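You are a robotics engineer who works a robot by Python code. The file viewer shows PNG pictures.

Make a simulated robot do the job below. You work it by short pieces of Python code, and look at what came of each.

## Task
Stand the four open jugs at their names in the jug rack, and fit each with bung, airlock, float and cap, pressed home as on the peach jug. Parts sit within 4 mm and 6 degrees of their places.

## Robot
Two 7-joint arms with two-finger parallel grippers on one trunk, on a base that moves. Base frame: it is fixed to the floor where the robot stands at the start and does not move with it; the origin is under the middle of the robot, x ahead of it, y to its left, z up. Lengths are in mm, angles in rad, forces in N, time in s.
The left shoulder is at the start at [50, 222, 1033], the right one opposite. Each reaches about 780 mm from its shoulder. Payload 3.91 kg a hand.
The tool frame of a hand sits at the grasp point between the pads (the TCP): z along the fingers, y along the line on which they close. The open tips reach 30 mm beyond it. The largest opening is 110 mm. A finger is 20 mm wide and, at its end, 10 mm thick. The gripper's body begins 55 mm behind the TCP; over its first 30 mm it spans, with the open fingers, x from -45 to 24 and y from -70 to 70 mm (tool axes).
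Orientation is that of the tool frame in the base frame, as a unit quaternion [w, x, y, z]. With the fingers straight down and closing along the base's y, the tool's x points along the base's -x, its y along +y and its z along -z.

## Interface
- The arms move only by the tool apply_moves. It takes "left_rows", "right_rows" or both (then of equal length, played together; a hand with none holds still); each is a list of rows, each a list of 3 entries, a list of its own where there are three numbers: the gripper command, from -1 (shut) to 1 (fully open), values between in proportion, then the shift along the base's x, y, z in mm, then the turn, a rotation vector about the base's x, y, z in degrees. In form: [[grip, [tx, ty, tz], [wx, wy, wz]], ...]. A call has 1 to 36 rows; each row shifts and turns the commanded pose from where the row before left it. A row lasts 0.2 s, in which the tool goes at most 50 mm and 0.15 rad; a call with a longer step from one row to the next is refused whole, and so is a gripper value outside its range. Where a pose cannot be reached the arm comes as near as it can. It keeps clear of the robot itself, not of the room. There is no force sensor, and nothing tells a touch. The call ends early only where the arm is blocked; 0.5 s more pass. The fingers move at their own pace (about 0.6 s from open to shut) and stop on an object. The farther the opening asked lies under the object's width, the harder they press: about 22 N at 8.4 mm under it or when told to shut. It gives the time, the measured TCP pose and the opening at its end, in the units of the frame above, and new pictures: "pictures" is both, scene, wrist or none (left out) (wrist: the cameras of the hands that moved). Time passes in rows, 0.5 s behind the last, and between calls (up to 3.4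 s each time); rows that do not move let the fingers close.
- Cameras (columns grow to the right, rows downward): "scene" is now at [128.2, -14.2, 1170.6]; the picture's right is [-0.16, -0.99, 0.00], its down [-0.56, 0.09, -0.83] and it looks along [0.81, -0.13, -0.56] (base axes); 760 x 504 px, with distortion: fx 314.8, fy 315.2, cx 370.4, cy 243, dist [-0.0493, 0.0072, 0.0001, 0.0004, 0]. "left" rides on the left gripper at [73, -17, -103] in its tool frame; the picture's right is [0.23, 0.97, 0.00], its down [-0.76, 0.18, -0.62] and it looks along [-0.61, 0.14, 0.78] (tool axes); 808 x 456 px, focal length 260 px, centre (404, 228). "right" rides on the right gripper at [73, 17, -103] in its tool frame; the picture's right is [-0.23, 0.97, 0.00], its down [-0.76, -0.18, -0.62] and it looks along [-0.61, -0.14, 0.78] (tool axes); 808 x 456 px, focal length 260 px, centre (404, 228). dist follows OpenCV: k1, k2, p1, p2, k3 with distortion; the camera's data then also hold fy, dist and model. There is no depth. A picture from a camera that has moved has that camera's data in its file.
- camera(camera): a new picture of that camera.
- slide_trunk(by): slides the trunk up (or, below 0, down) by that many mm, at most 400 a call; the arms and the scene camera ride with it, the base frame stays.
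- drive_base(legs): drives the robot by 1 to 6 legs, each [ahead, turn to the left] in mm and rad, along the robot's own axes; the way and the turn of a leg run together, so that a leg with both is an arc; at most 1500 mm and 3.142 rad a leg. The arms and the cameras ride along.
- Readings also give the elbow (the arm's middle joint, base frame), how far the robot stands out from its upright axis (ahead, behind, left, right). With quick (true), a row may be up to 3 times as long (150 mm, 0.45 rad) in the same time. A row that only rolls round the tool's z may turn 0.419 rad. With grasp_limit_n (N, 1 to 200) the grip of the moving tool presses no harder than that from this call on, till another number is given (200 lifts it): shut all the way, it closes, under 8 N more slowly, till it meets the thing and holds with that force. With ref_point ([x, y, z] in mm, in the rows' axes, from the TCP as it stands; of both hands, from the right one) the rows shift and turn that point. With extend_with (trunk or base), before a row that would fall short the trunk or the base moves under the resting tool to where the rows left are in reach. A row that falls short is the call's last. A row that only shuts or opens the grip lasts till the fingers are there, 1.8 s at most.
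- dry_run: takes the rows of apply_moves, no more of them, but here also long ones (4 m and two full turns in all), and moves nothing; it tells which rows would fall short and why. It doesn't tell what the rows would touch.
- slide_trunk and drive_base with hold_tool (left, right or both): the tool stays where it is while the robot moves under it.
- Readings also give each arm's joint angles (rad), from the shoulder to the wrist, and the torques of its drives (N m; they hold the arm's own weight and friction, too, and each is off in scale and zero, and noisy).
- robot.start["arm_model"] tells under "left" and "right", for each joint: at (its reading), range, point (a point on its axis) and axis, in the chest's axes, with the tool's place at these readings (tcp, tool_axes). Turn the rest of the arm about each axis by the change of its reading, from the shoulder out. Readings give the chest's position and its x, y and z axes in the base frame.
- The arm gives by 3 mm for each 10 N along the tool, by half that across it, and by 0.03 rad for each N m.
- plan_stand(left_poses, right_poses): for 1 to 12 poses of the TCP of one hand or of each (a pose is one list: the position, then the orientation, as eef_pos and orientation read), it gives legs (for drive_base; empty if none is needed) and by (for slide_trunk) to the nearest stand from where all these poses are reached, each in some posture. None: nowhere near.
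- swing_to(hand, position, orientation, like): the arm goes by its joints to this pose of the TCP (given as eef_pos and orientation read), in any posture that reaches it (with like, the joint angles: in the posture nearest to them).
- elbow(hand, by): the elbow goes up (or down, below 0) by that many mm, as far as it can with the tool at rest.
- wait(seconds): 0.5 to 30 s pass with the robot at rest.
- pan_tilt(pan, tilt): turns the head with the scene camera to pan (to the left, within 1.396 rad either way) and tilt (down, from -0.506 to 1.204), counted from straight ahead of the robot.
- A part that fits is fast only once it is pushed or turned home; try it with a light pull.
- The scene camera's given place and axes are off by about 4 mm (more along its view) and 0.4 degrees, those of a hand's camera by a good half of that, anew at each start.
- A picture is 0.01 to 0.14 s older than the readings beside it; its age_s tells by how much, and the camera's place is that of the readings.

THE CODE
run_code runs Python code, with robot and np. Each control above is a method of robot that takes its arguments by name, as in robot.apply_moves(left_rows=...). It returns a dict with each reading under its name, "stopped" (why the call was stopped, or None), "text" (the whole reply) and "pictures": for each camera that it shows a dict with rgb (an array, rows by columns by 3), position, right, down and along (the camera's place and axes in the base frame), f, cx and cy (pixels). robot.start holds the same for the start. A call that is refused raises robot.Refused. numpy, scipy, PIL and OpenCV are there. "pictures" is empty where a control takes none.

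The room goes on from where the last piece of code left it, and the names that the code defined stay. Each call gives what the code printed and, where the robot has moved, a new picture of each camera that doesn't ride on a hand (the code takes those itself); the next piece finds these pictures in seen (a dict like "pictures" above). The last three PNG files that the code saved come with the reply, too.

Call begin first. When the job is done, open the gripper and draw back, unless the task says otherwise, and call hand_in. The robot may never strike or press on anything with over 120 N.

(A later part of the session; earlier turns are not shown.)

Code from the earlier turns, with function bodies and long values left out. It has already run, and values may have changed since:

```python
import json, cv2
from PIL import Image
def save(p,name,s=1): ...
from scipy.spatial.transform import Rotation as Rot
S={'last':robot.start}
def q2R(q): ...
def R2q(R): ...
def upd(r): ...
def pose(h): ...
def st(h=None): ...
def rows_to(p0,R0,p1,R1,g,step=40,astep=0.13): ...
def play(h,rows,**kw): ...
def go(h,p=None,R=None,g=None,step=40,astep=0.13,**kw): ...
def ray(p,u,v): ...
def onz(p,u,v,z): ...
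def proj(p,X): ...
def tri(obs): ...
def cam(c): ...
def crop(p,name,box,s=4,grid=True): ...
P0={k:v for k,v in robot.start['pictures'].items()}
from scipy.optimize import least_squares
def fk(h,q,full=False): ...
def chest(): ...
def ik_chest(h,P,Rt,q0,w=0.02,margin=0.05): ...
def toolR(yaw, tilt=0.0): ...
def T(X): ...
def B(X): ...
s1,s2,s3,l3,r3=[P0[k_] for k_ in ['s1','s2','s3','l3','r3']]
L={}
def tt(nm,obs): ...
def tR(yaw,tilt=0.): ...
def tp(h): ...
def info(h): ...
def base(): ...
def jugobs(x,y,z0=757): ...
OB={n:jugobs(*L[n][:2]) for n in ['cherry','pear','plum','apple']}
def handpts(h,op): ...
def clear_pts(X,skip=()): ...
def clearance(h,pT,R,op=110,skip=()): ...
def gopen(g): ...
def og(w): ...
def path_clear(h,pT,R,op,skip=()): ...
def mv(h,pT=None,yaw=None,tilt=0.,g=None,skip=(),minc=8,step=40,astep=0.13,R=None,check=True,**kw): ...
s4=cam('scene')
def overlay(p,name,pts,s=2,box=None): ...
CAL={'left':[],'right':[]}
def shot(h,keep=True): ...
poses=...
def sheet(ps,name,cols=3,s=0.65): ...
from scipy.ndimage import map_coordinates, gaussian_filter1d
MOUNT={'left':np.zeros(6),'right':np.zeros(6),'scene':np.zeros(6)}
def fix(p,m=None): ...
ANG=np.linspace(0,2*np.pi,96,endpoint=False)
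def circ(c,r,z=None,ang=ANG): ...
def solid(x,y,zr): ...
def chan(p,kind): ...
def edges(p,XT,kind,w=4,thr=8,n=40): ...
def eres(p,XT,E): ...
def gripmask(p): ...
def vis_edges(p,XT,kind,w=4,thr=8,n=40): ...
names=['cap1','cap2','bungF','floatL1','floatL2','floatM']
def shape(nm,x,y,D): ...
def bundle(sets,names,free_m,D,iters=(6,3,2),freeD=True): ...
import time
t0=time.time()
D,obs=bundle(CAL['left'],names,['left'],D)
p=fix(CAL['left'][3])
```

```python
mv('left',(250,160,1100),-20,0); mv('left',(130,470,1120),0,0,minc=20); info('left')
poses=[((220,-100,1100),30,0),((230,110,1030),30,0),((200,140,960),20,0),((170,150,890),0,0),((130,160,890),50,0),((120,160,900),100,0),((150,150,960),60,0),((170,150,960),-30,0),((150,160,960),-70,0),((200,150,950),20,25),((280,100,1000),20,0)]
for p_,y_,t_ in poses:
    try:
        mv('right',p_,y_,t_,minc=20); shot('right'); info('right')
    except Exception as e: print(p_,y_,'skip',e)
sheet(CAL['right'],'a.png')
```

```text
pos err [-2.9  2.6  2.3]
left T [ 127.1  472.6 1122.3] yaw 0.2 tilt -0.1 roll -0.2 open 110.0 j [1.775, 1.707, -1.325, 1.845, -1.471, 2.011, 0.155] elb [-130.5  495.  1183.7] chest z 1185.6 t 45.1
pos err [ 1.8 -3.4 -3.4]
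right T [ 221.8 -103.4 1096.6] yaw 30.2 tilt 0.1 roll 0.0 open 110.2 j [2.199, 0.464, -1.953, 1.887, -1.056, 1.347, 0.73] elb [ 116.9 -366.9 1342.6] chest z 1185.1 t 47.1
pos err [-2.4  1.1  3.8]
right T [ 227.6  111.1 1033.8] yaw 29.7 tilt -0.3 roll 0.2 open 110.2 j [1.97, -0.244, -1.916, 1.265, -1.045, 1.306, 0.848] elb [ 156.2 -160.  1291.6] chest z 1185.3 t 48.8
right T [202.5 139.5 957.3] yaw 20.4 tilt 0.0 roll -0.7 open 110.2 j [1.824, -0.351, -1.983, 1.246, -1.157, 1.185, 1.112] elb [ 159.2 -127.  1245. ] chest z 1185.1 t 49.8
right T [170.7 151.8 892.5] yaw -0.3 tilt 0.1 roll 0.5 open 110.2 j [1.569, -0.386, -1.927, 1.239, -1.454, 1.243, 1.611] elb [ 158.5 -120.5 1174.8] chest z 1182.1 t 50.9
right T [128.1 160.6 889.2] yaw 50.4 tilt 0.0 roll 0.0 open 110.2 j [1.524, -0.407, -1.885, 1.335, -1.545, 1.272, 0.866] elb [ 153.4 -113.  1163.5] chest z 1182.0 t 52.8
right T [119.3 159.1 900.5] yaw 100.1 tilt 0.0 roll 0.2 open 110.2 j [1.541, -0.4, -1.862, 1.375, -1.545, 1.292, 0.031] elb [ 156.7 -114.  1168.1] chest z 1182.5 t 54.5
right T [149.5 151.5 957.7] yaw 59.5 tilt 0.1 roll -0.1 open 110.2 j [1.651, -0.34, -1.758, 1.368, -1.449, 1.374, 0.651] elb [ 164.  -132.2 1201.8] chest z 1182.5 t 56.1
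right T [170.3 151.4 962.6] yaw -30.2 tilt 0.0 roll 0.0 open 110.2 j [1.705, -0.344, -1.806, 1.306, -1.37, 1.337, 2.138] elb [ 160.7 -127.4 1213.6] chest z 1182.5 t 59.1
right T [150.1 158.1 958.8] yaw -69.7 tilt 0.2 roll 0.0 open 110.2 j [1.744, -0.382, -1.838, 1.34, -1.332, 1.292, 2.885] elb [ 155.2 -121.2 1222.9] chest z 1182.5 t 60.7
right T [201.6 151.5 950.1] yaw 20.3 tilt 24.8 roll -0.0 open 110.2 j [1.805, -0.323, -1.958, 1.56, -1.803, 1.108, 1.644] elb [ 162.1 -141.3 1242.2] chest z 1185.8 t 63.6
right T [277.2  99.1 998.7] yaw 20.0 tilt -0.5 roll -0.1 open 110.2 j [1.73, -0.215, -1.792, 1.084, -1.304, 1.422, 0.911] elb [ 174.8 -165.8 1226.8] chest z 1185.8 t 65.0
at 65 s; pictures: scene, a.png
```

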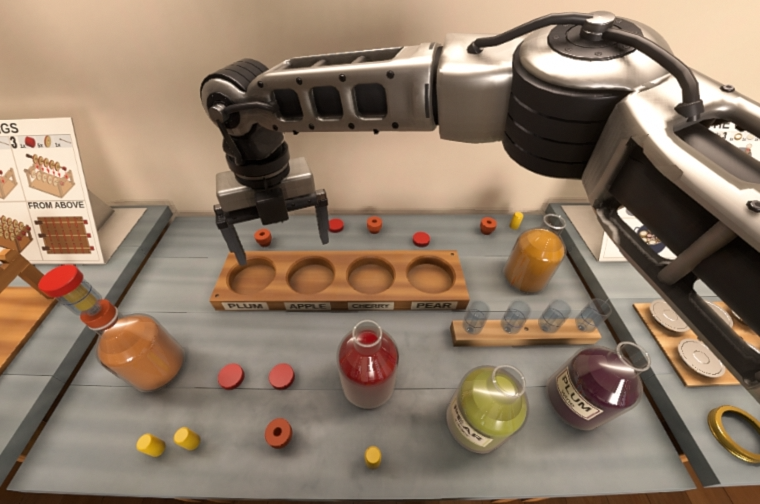

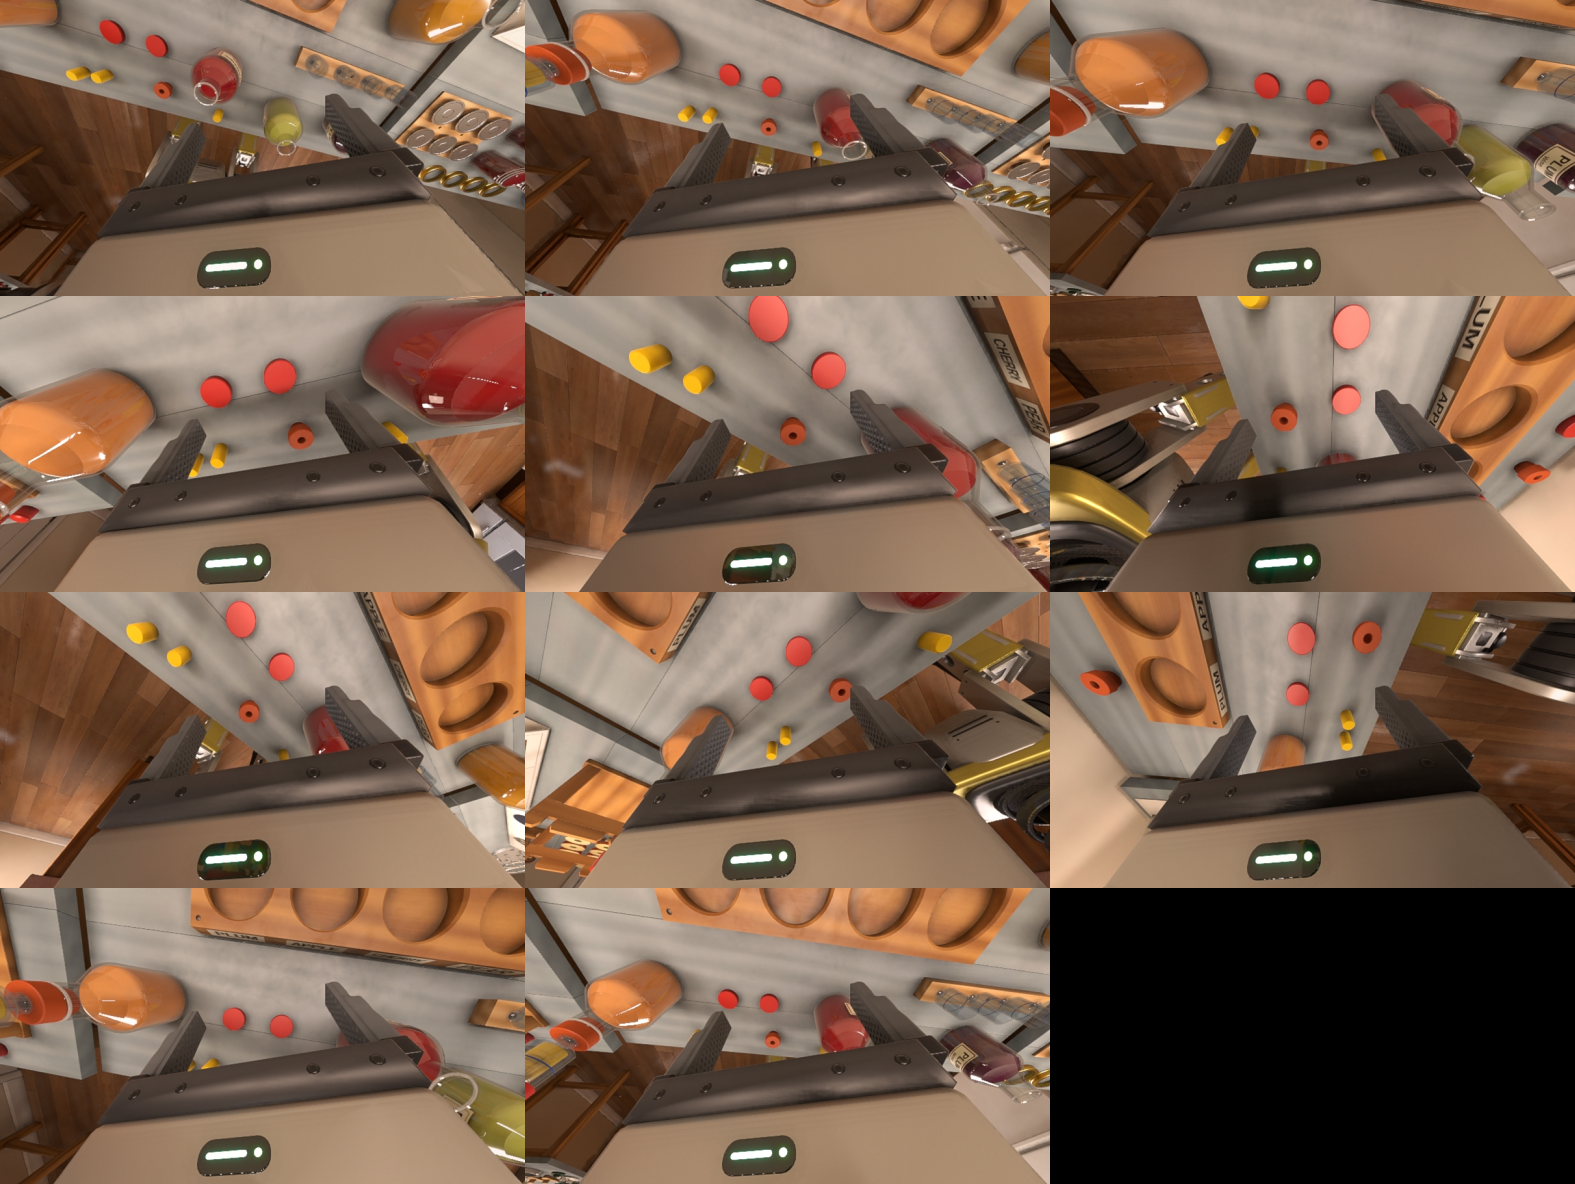

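```python
def chan(p,kind):
    key='ch_'+kind
    if key in p: return p[key]
    a=p['rgb'].astype(np.float32);s=a.sum(2)+40
    if kind=='red': c=(a[...,0]-a[...,1])/s*300
    if kind=='yel': c=((a[...,0]+a[...,1])/2-a[...,2])/s*300
    if kind=='dark': c=-a[...,0]
    if kind=='grey': c=a.mean(2)
    return c
D=np.array([760,20.5,11,11.2,38,30,18.5,15,14,6.])
sets=CAL['left']+CAL['right']+[s1,s2,s3,s4]
t0=time.time()
D,obs=bundle(sets,names,['left','right','scene'],D,iters=(5,3));print(time.time()-t0)
for ip,p in enumerate(sets):
    q=fix(p);o=[]
    for ip2,i,n2,E in obs:
        if ip2==ip:
            e=eres(q,shape(n2,*L[names[i]][:2],D)[0],E);sh=np.linalg.lstsq(np.c_[E[:,:2],np.ones(len(E))],e,rcond=None)[0];o.append((n2,sh[:2].round(1).tolist()))
    print(ip,o)
```

```text
5 129 rms 0.677 med 0.398
3 131 rms 0.643 med 0.377
left [1.25, 0.87, 3.16, -8.29, 4.07, -1.72]
right [1.15, 1.58, 1.21, 2.49, 4.65, -3.75]
scene [2.12, 3.57, -2.37, 2.68, -3.45, 5.4]
cap1 [168.3 214.7]
cap2 [169.2 125.8]
bungF [ 77.3 109.9]
floatL1 [ 58.7 299.6]
floatL2 [ 68.7 248.1]
floatM [ 47.3 -29.4]
D [760.86, 20.89, 10.06, 10.95, 37.1, 30.0, 18.72, 16.02, 13.43, 6.01]
15.164331197738647
0 [('cap1', [0.0, 0.3]), ('cap2', [0.1, 0.2]), ('bungF', [0.1, 0.2]), ('hole', [0.1, 0.1]), ('floatL1', [0.4, 0.1]), ('floatL2', [0.4, 0.1]), ('floatM', [-0.4, 0.2])]
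1 [('cap1', [-0.4, 0.4]), ('cap2', [-0.5, 0.4]), ('bungF', [-0.4, 0.3]), ('hole', [-0.5, 0.1]), ('floatL2', [-0.1, 0.2])]
2 [('cap1', [0.5, 1.0]), ('cap2', [-0.3, 0.5]), ('bungF', [0.1, -0.2]), ('hole', [-0.0, -0.5])]
3 [('cap1', [0.2, 0.1]), ('cap2', [0.2, -0.3]), ('bungF', [0.4, 0.2]), ('hole', [0.0, -0.2]), ('floatL2', [-0.1, 0.2]), ('floatM', [0.1, 0.1])]
4 [('cap1', [0.7, -0.4]), ('cap2', [0.6, -0.4]), ('bungF', [-0.3, -0.2]), ('hole', [-0.6, -0.3]), ('floatL2', [-0.3, -0.9])]
5 [('cap1', [1.0, 0.1]), ('cap2', [0.8, -0.1]), ('bungF', [1.0, 0.1]), ('hole', [0.7, -0.2]), ('floatL1', [0.9, 0.0]), ('floatL2', [1.0, -0.3]), ('floatM', [0.7, 0.1])]
6 [('cap1', [-1.1, -0.0]), ('cap2', [-0.7, -0.1]), ('bungF', [-0.5, 0.3]), ('hole', [-0.4, 0.0]), ('floatL1', [-1.0, 0.4]), ('floatL2', [-0.9, 0.5])]
7 [('cap2', [-0.7, -0.9]), ('bungF', [-0.7, -0.9]), ('hole', [-0.6, -1.1])]
8 [('cap1', [-0.3, -0.0]), ('cap2', [-0.6, -0.2])]
9 [('cap1', [0.4, -1.2]), ('cap2', [0.4, -1.3])]
10 [('cap1', [-0.6, -0.4]), ('cap2', [0.2, -0.2]), ('bungF', [-0.0, 0.3]), ('hole', [0.1, 0.1]), ('floatL1', [-1.2, -0.4]), ('floatL2', [-1.0, -0.3]), ('floatM', [-0.2, 0.3])]
11 [('cap1', [0.8, -0.1]), ('cap2', [0.8, -0.1]), ('bungF', [0.7, 0.2]), ('hole', [0.8, -0.0]), ('floatL1', [0.6, 0.1]), ('floatL2', [0.7, 0.1]), ('floatM', [0.4, 0.2])]
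12 [('cap1', [0.5, -0.8]), ('cap2', [0.8, -0.8]), ('bungF', [0.7, -0.1]), ('hole', [0.8, -0.4])]
13 [('cap1', [-1.1, -0.8]), ('cap2', [-1.1, -1.3]), ('bungF', [-0.9, -0.5]), ('hole', [-1.0, -1.0]), ('floatL2', [-1.1, -0.4])]
14 [('cap2', [-1.2, 0.6]), ('bungF', [-0.4, 0.3]), ('hole', [-0.4, -0.2]), ('floatL1', [0.3, 0.2]), ('floatL2', [0.0, 0.5])]
15 [('cap1', [0.5, 0.5]), ('cap2', [0.3, 0.6]), ('bungF', [0.3, 1.0]), ('hole', [0.3, 0.6])]
16 [('cap1', [0.2, -0.5]), ('cap2', [0.0, -0.5]), ('bungF', [0.2, -0.2]), ('hole', [0.3, -0.6]), ('floatL1', [0.4, -0.8]), ('floatL2', [0.3, -0.5])]
17 [('cap1', [-0.0, -0.1]), ('cap2', [-0.5, -1.0]), ('hole', [0.2, -1.5]), ('floatL1', [0.7, 0.4]), ('floatL2', [0.4, 0.1]), ('floatM', [-0.7, -2.4])]
18 [('cap1', [-0.6, 1.1]), ('cap2', [-0.8, 1.0]), ('bungF', [-0.6, 1.2]), ('hole', [-0.7, 1.1]), ('floatL1', [-0.7, 1.4]), ('floatL2', [-0.7, 1.6])]
19 [('cap1', [1.1, -0.4]), ('cap2', [1.2, -0.4])]
20 [('cap1', [-0.5, 0.9]), ('cap2', [-0.3, 0.9]), ('bungF', [-0.2, 1.2]), ('hole', [-0.1, 1.1])]
21 [('cap1', [-0.1, -0.1]), ('cap2', [0.1, 0.1]), ('bungF', [-0.1, -0.2]), ('hole', [-0.1, -0.1]), ('floatL1', [-0.1, -0.1]), ('floatL2', [-0.0, 0.2]), ('floatM', [-0.3, -0.3])]
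22 [('cap1', [-0.1, 0.2]), ('cap2', [0.2, 0.2]), ('bungF', [0.1, 0.1]), ('hole', [0.1, 0.2]), ('floatL1', [-0.1, -0.0]), ('floatL2', [-0.1, 0.1]), ('floatM', [-0.1, -0.0])]
23 [('cap1', [-0.0, 0.2]), ('cap2', [0.3, 0.1]), ('bungF', [0.1, 0.0]), ('hole', [0.2, 0.1]), ('floatL1', [-0.1, -0.3]), ('floatL2', [0.1, -0.1]), ('floatM', [-0.1, 0.1])]
24 [('cap1', [-0.1, 0.1]), ('cap2', [0.3, 0.1]), ('bungF', [0.1, 0.0]), ('hole', [0.1, 0.1]), ('floatL1', [-0.3, -0.3]), ('floatL2', [-0.1, -0.2]), ('floatM', [-0.2, 0.1])]
at 65 s; pictures: none, as the robot has not moved
```

```python
ZT=760.5
def armclear(h):
    c,A=chest();P,Rt,pts=fk(h,S['last'][h+'_joint angles'],True);pts=T(pts@A.T+c)
    X=np.vstack([np.linspace(pts[1],pts[3],12),np.linspace(pts[3],pts[5],12)])
    d,n=clear_pts(X);return round(d-55),n
mv('right',(220,-60,1080),30,0); mv('right',(200,-330,1100),30,0); info('right')
mv('left',(200,300,1110),0,0); mv('left',(250,180,1060),0,0)
PE=[]
for p_,y_,t_ in [((230,210,1050),60,20),((215,225,1000),75,40),((200,215,930),80,45)]:
    try:
        mv('left',p_,y_,t_,minc=20); PE.append(shot('left',False)); info('left'); print(armclear('left'))
    except Exception as e: print(p_,y_,'skip',e)
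sheet(PE,'a.png',2,1)
```

```text
right T [ 202.6 -330.  1100.3] yaw 30.2 tilt 0.0 roll -0.2 open 110.2 j [2.037, 1.232, -1.724, 2.04, -1.3, 1.756, 0.295] elb [  -3.8 -521.7 1233.6] chest z 1182.7 t 68.3
pos err [ 2.  -3.4  1.4]
left T [ 228.4  211.8 1048.3] yaw 59.8 tilt 20.5 roll 0.3 open 110.0 j [1.698, 0.929, -1.567, 2.168, -1.728, 1.843, 2.241] elb [  80.2  419.6 1210.5] chest z 1186.3 t 73.1
(153, 'peach')
left T [ 214.1  225.5 1000.3] yaw 74.8 tilt 39.7 roll -0.0 open 110.0 j [1.848, 0.705, -2.019, 2.173, -1.819, 1.873, 2.726] elb [ 121.1  377.1 1241.6] chest z 1184.4 t 74.5
(148, 'peach')
left T [201.4 214.5 930.3] yaw 80.1 tilt 44.9 roll -0.3 open 110.0 j [1.653, 0.546, -2.119, 2.068, -1.904, 1.869, 2.957] elb [ 154.5  335.9 1199.9] chest z 1188.5 t 75.4
(101, 'cherry')
at 75 s; pictures: scene, a.png
```

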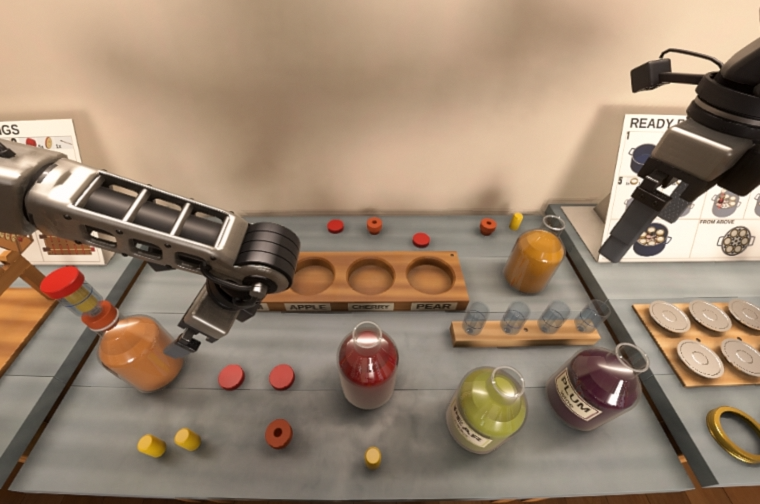

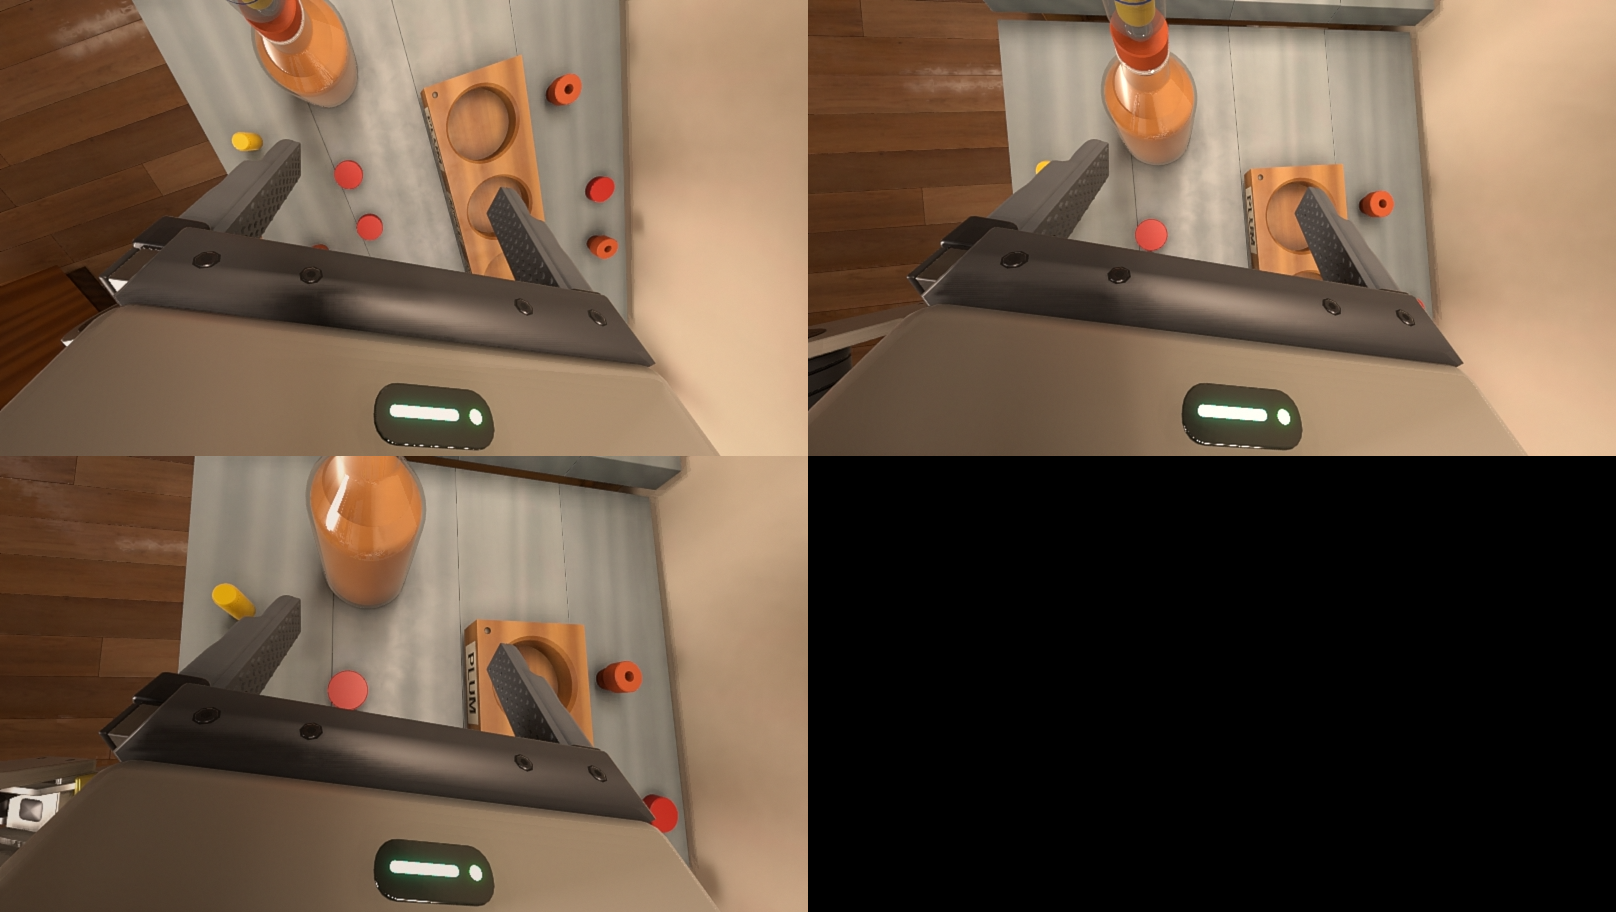

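```python
mv('left',(240,200,1060),30,10,minc=20); mv('left',(240,250,1110),0,0); mv('left',(150,470,1115),0,0,minc=20); info('left')
mv('right',(220,-60,1080),30,0)
for p_,y_,t_ in [((210,130,1040),60,45),((190,220,1010),70,72),((190,250,985),75,78)]:
    try:
        mv('right',p_,y_,t_,minc=20); PE.append(shot('right',False)); info('right'); print(armclear('right'))
    except Exception as e: print(p_,y_,'skip',e)
sheet(PE[3:],'a.png',2,1)
crop(PE[-1],'b.png',(300,0,560,260),5)
```

```text
left T [ 148.6  472.4 1115.2] yaw -0.1 tilt 0.1 roll -0.1 open 110.0 j [2.03, 1.653, -1.6, 1.798, -1.511, 1.993, 0.155] elb [-113.8  492.6 1186.7] chest z 1188.2 t 80.9
right T [ 211.   131.  1041.1] yaw 60.1 tilt 44.7 roll -0.2 open 110.2 j [1.73, 0.119, -1.738, 1.92, -2.133, 0.86, 1.038] elb [ 182.4 -266.5 1229.4] chest z 1184.2 t 85.0
(190, 'cherry')
right T [ 188.7  219.4 1008.1] yaw 70.2 tilt 72.2 roll -0.1 open 110.2 j [0.93, 0.014, -1.424, 1.773, -2.845, 0.677, 0.677] elb [ 134.5 -234.1 1013.5] chest z 1188.1 t 86.4
(31, 'pear')
right T [190.2 248.6 986.6] yaw 74.6 tilt 78.1 roll 0.2 open 110.2 j [0.82, -0.052, -1.403, 1.595, -2.836, 0.436, 0.506] elb [ 109.6 -213.8  989.8] chest z 1188.6 t 87.3
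(3, 'pear')
at 87 s; pictures: scene, a.png, b.png
```

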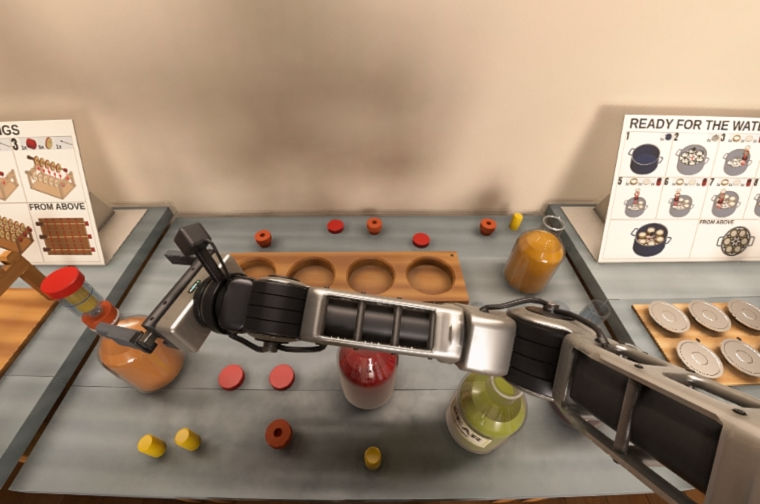

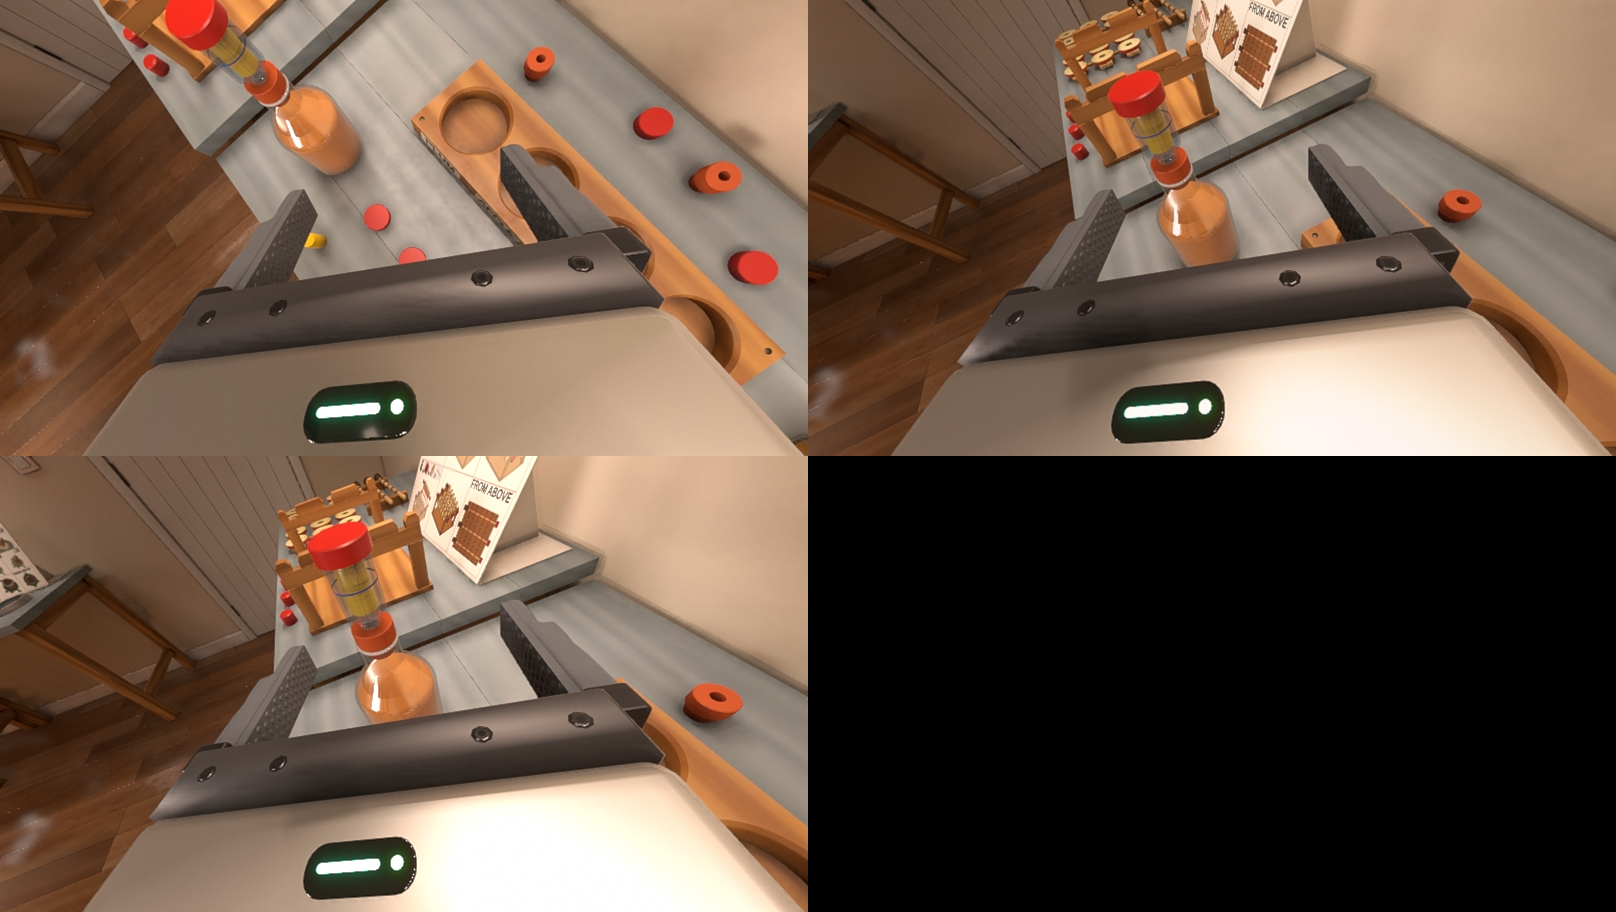

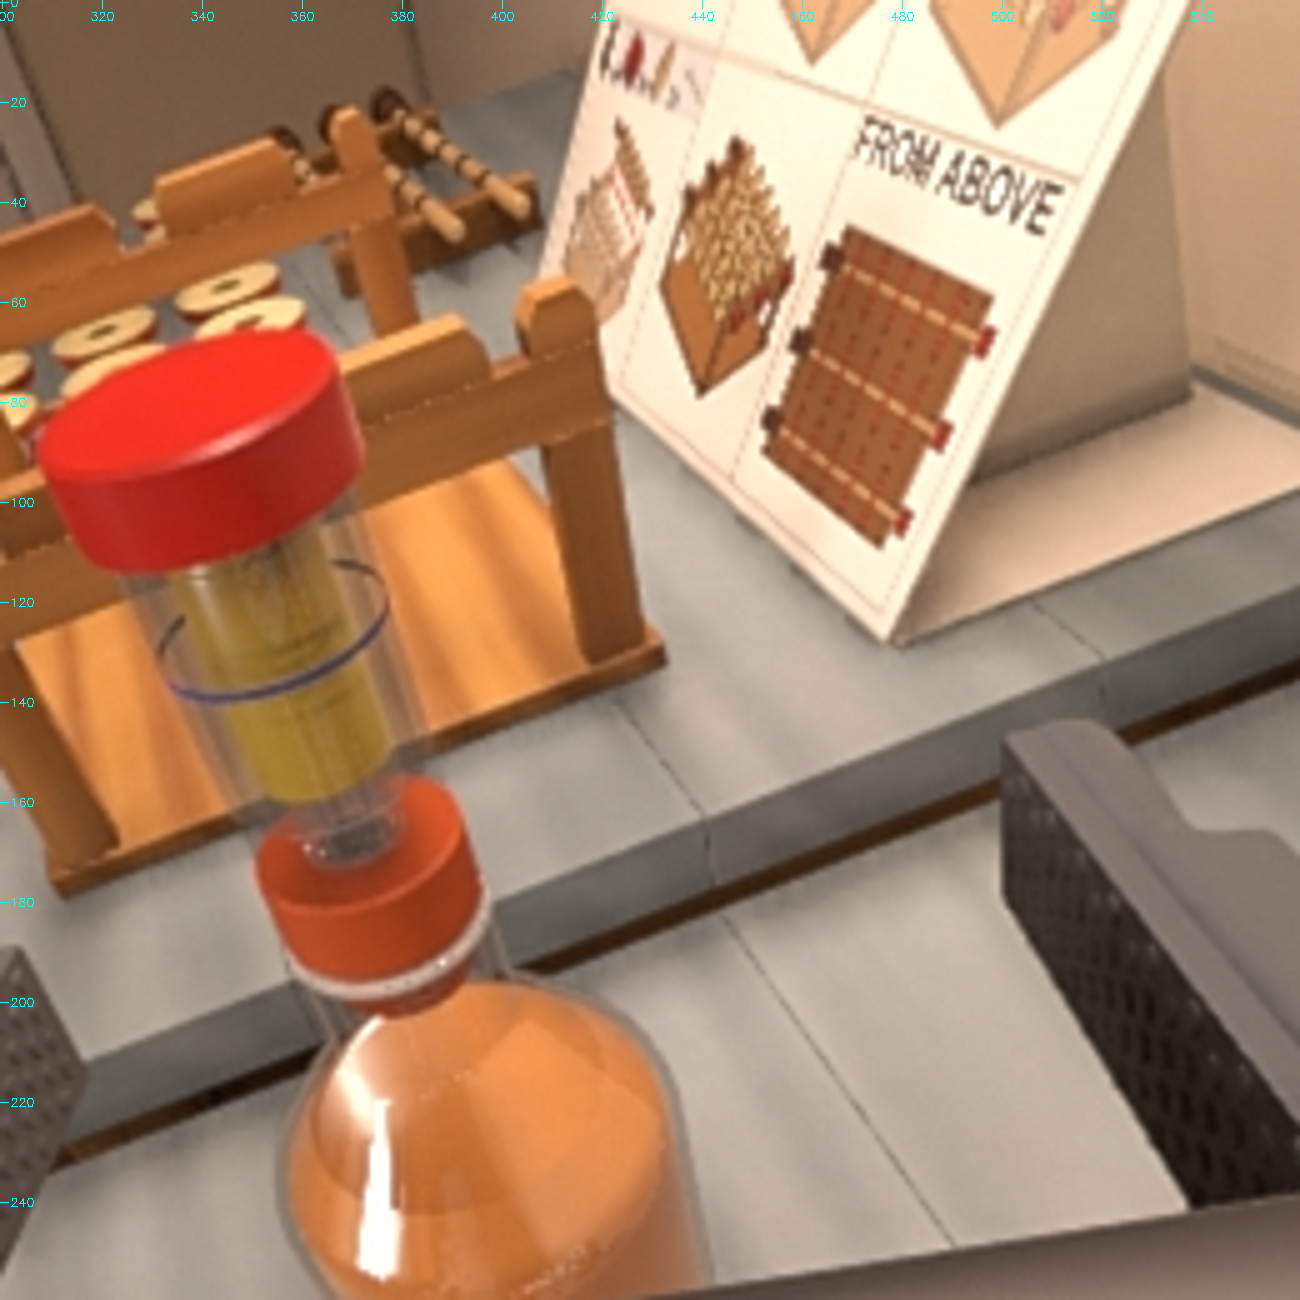

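```python
mv('right',tp('right')+[0,0,60]); info('right'); print(armclear('right'))
mv('right',(200,200,1090),70,55); info('right'); print(armclear('right'))
mv('right',(220,50,1090),45,20); info('right'); print(armclear('right'))
mv('right',(200,-330,1100),30,0); info('right'); print(armclear('right'))
s5=cam('scene')
def ring(n,r_=19,z=None): return circ(L[n],r_,z)[::4]
overlay(fix(s5),'a.png',[ring(n) for n in ['cherry','pear','plum','apple']],3,(300,190,700,480))
overlay(fix(s4),'b.png',[ring(n) for n in ['cherry','pear','plum','apple']],3,(300,190,700,480))
```

```text
right T [ 189.8  250.9 1044.5] yaw 74.5 tilt 77.9 roll -0.1 open 110.2 j [0.894, -0.082, -1.319, 1.681, -2.721, 0.585, 0.463] elb [ 123.6 -206.3 1006.4] chest z 1187.1 t 88.8
(20, 'pear')
right T [ 199.7  197.9 1090.5] yaw 70.0 tilt 54.9 roll -0.0 open 110.2 j [1.204, -0.063, -1.225, 1.794, -2.328, 1.14, 0.508] elb [ 170.8 -210.5 1087.4] chest z 1187.1 t 90.1
(108, 'pear')
right T [ 220.3   52.  1090.4] yaw 45.4 tilt 20.1 roll -0.4 open 110.2 j [1.424, 0.093, -1.159, 1.824, -1.894, 1.756, 0.817] elb [ 186.1 -259.3 1151.9] chest z 1187.2 t 91.8
(177, 'pear')
right T [ 198.5 -331.2 1101.8] yaw 29.9 tilt 0.1 roll 0.2 open 110.2 j [1.532, 1.229, -1.154, 2.066, -1.4, 1.911, 0.342] elb [   9.4 -525.  1193.7] chest z 1188.6 t 94.5
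(246, 'plum')
at 94 s; pictures: scene, a.png, b.png
```

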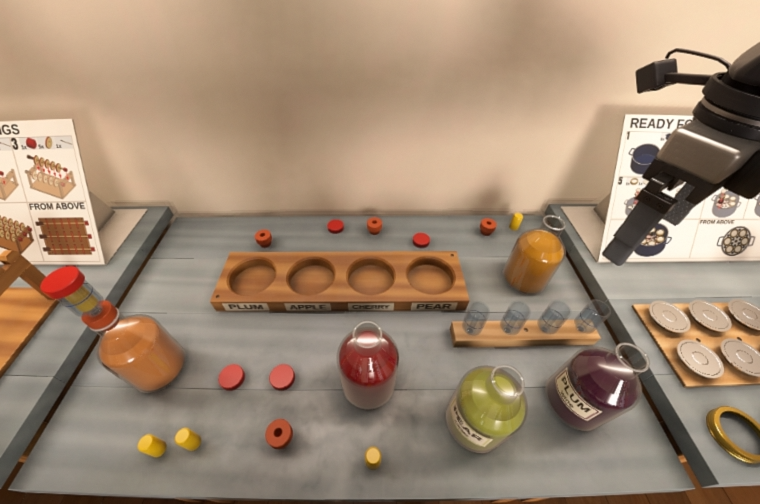

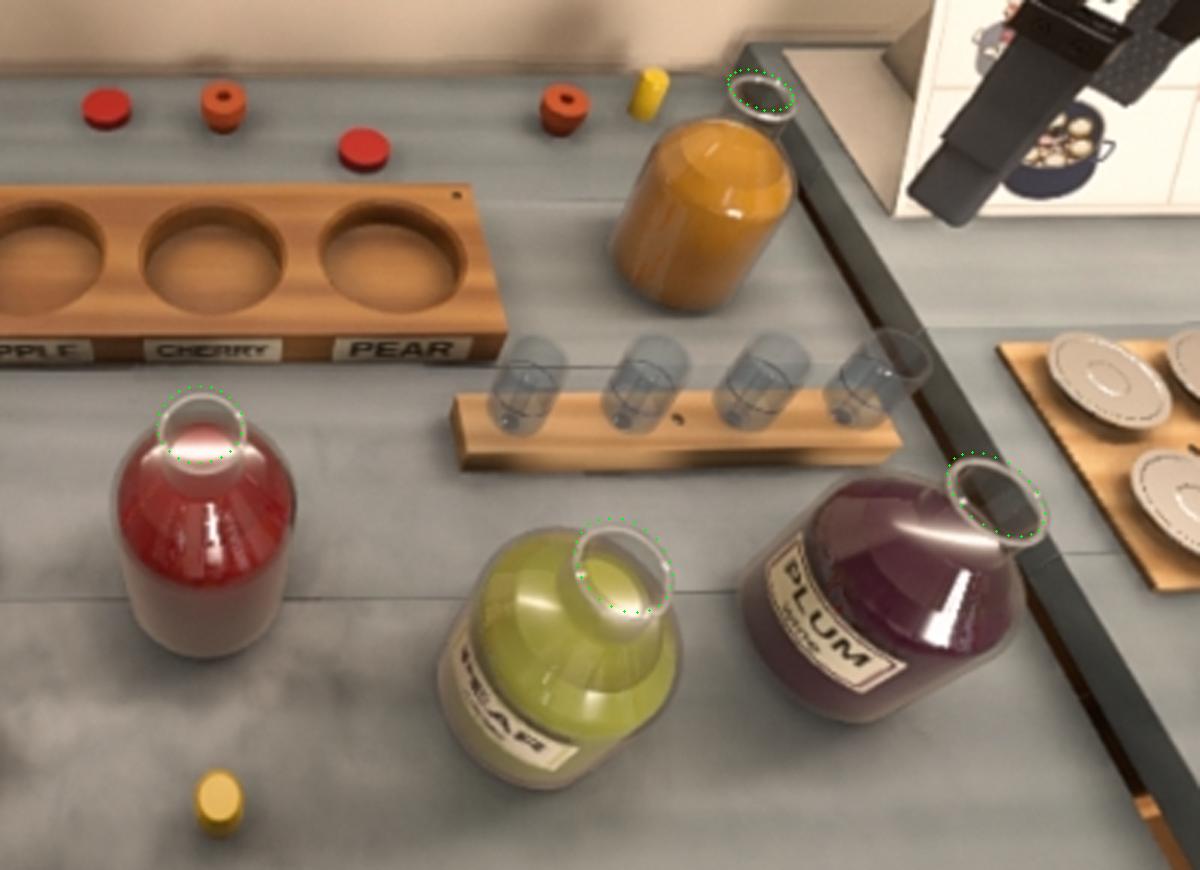

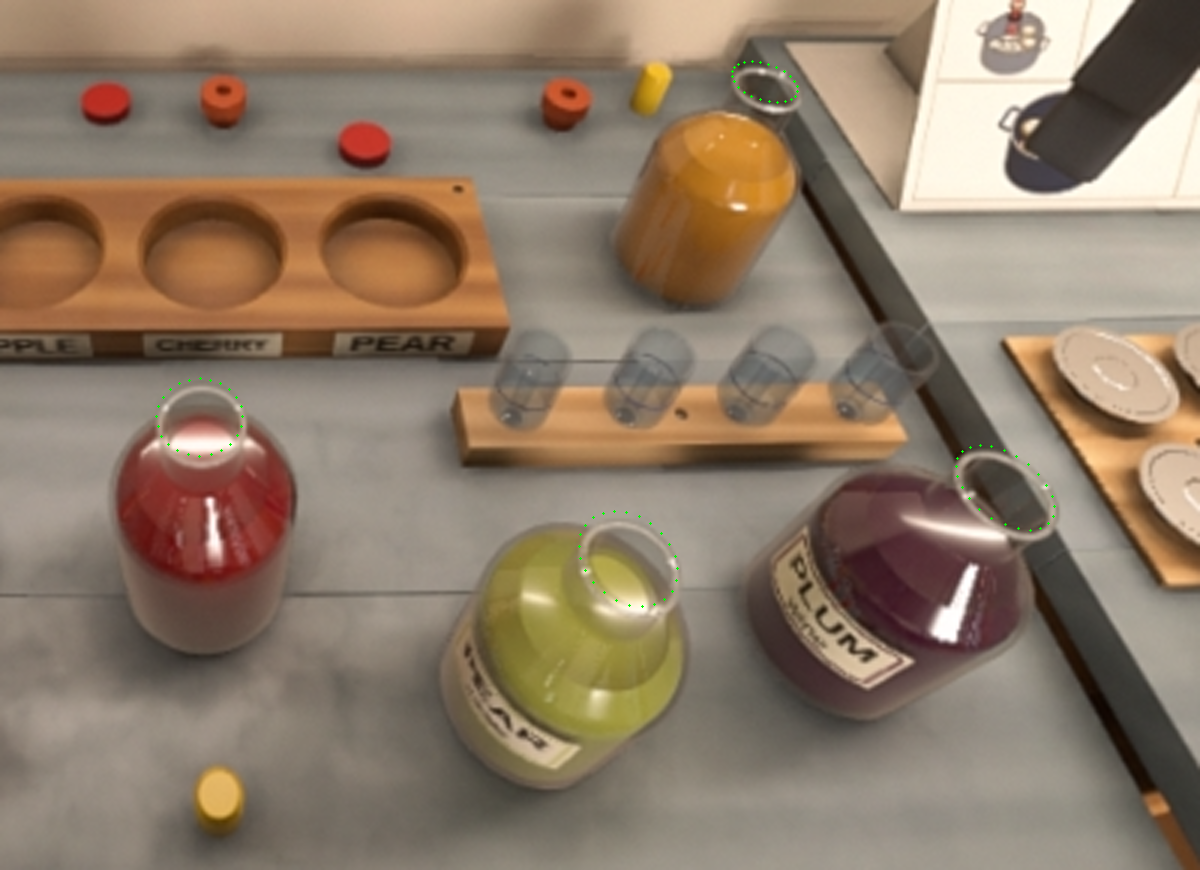

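```python
def prep(p):
    if 'tcp' in p and 'mask' not in p: p['mask']=gripmask(p)
    return fix(p)
def fitsil(ps,model,x0,kind,ws=(5,3,2),n=30,minn=10,prior=None,verbose=True,thr=8):
    qs=[prep(p) for p in ps];x=np.array(x0,float)
    for w in ws:
        obs=[]
        for q in qs:
            X=model(x)
            if ((B(X)-q['position'])@q['along']).min()<30: continue
            E=vis_edges(q,X,kind,w,thr,n)
            if E is not None and len(E)>=minn: obs.append((q,E))
        f=lambda y:np.concatenate([eres(q,model(y),E) for q,E in obs]+[(y-np.array(x0))*(.01 if prior is None else np.array(prior))])
        s=least_squares(f,x,loss='cauchy',f_scale=.7);x=s.x
    if verbose: print(x.round(2).tolist(),'views',len(obs),'n',len(s.fun),'med',np.median(abs(s.fun)).round(2))
    return x
def ridge(q,X,im,w,thr,mode='ridge'):
    uv=proj(q,B(X));tg=np.roll(uv,-1,0)-np.roll(uv,1,0);tg/=np.linalg.norm(tg,axis=1)[:,None];nn=np.c_[tg[:,1],-tg[:,0]]
    nn*=np.sign(((uv-uv.mean(0))*nn).sum())
    t=np.arange(-w-3,w+3.01,.25);out=[]
    for i in range(len(X)):
        Q=uv[i]+t[:,None]*nn[i]
        if Q[:,0].min()<1 or Q[:,1].min()<1 or Q[:,0].max()>im.shape[1]-2 or Q[:,1].max()>im.shape[0]-2: continue
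        if 'mask' in q and q['mask'][int(uv[i,1]),int(uv[i,0])]: continue
        v=np.mean([map_coordinates(im,[Q[:,1]+o*tg[i,1],Q[:,0]+o*tg[i,0]],order=1) for o in(-1,0,1)],0)
        if mode=='ridge': g=-gaussian_filter1d(v,5,order=2,mode='nearest')*16
        elif mode=='abs': g=abs(gaussian_filter1d(v,3,order=1,mode='nearest'))*4
        else: g=-gaussian_filter1d(v,3,order=1,mode='nearest')*4
        j=12+np.argmax(g[12:-12])
        if g[j]<thr or j in(12,len(g)-13): continue
        dj=.5*(g[j-1]-g[j+1])/(g[j-1]-2*g[j]+g[j+1])
        out.append(np.r_[i,nn[i],uv[i]+(t[j]+.25*dj)*nn[i]])
    return np.array(out)
A48=ANG[::2]
def imf(q,kind):
    a=q['rgb'].astype(np.float32)
    if kind=='white': return a.min(2)
    if kind=='blue': return -a[...,0]
    if kind=='dark': return -a.mean(2)
    return chan(q,kind)
def fitring(ps,x0,kind='white',ws=(5,3,2),prior=(.01,.01,.01,.01),thr=3,mode='ridge',minn=16,verbose=True,model=None):
    qs=[prep(p) for p in ps];x=np.array(x0,float);ims=[imf(q,kind) for q in qs]
    if model is None: model=lambda y:circ(y[:3],y[3],ang=A48)
    for w in ws:
        obs=[]
        for q,im in zip(qs,ims):
            X=model(x)
            if ((B(X)-q['position'])@q['along']).min()<30: continue
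            E=ridge(q,X,im,w,thr,mode)
            if len(E)>=minn: obs.append((q,E))
        f=lambda y:np.concatenate([((proj(q,B(model(y)[E[:,0].astype(int)]))-E[:,3:])*E[:,1:3]).sum(1) for q,E in obs]+[(y-np.array(x0))*np.array(prior)])
        s=least_squares(f,x,loss='cauchy',f_scale=.6);x=s.x
    if verbose: print(x.round(2).tolist(),'views',len(obs),'n',len(s.fun),'med',np.median(abs(s.fun)).round(2))
    return x
for p,h in((l3,'left'),(r3,'right')): p['h']=h
SC=[s1,s2,s3,s4,s5]
pv=SC+PE+[l3]
x=fitsil(pv,lambda y:solid(y[0],y[1],[(y[2],y[4]),(y[3],y[4])]),[188,356,1012,1000,21],'red');pc=x
xb=fitring(pv+CAL['right'],[pc[0],pc[1],928,19]);
xr=fitring(PE[3:],[pc[0],pc[1],980,16],'blue',prior=(10,10,.01,.01))
for n in ['cherry','pear','plum','apple']:
    print(n,end=' ');x=fitring(SC+[r3]+CAL['left']+CAL['right'],[L[n][0]-3,L[n][1],928,18.5]);L[n]=x[:3]
q=fix(PE[-1]);c=pc[:2]
overlay(q,'a.png',[circ(c,r_,z)[::3] for z,r_ in[(pc[2],pc[4]),(pc[3],pc[4]),(xb[2],xb[3]),(xr[2],xr[3]),(945,18.7),(958,11)]],6,(290,50,460,230))
```

```text
[185.93, 354.04, 1018.03, 1005.97, 20.28] views 9 n 232 med 0.49
[185.36, 354.93, 929.05, 19.97] views 14 n 380 med 0.64
[185.94, 354.04, 983.64, 13.51] views 3 n 86 med 0.61
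cherry [164.22, -23.21, 925.99, 18.39] views 9 n 346 med 0.21
pear [99.14, -192.97, 926.02, 18.22] views 8 n 337 med 0.27
plum [125.59, -364.51, 925.57, 18.31] views 6 n 255 med 0.25
apple [386.0, -368.73, 924.52, 18.35] views 6 n 213 med 0.22
at 94 s; pictures: a.png
```

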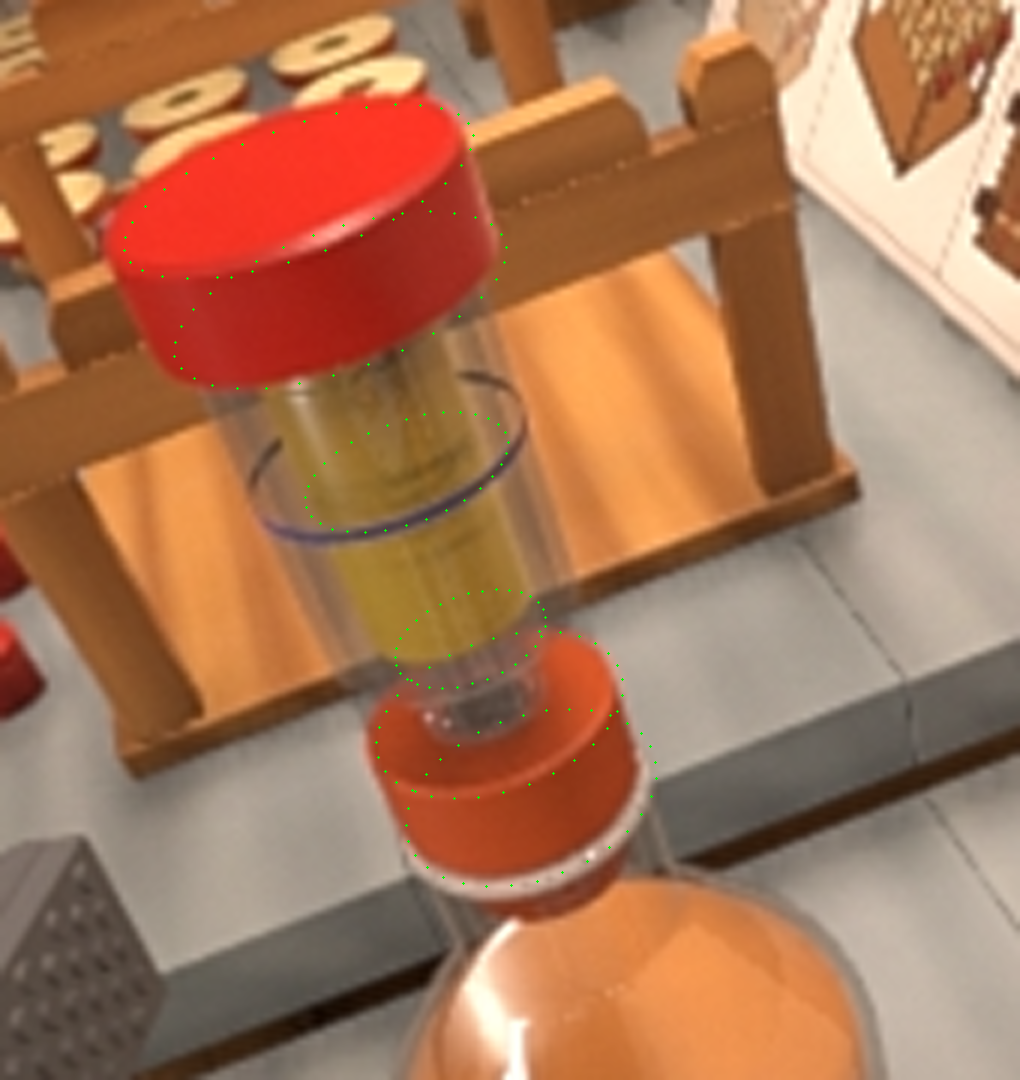

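```python
L['peach']=np.array([186,354,1018.]);OB['peach']=jugobs(186,354)+[(186,354,23,1019)]
for n in ['cherry','pear','plum','apple']: OB[n]=jugobs(*L[n][:2])
def play(h,rows,chunk=5,**kw):
    r=None;i=0
    while i<len(rows):
        d,n=armclear(h)
        m=36 if chunk is None else (chunk if d>70 else 2)
        r=upd(robot.apply_moves(**{h+'_rows':rows[i:i+m]},**kw));i+=m
        if r.get('stopped'): raise Exception('stopped '+r['stopped'])
        d2,n=armclear(h)
        if d2<25 and d2<d:
            upd(robot.elbow(hand=h,by=60));d3,n=armclear(h);print('elbow up',d2,d3)
            if d3<15: raise Exception('arm near '+n)
    return r
mv('left',(250,300,1115),0,0); mv('left',(280,190,1100),0,10)
mv('right',(230,-280,1110),10,10)
for h in('left','right'):
    upd(robot.elbow(hand=h,by=100));info(h)
r=upd(robot.slide_trunk(by=-80));info('left');info('right');base()
save(cam('right'),'a.png',1.5)
```

```text
left T [ 280.4  189.7 1101. ] yaw 0.5 tilt 10.1 roll 0.1 open 110.0 j [2.414, 0.78, -2.285, 1.909, -1.189, 1.243, 0.904] elb [  50.7  392.  1337. ] chest z 1183.3 t 99.8
right T [ 233.3 -280.6 1110.3] yaw 9.9 tilt 10.1 roll 0.1 open 110.2 j [2.391, 1.061, -2.124, 2.08, -1.278, 1.429, 0.742] elb [   8.8 -499.2 1290. ] chest z 1183.0 t 101.7
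left T [ 278.6  189.3 1020.9] yaw 0.5 tilt 10.1 roll 0.1 open 110.0 j [2.417, 0.777, -2.292, 1.909, -1.185, 1.237, 0.904] elb [  43.6  392.7 1258.6] chest z 1103.1 t 103.2
right T [ 232.3 -279.6 1030.6] yaw 9.9 tilt 10.1 roll 0.2 open 110.2 j [2.386, 1.065, -2.117, 2.082, -1.283, 1.433, 0.745] elb [   8.6 -503.  1210.6] chest z 1103.1 t 103.2
base [-156.2  -31.8] 0.004
at 103 s; pictures: scene, a.png
```

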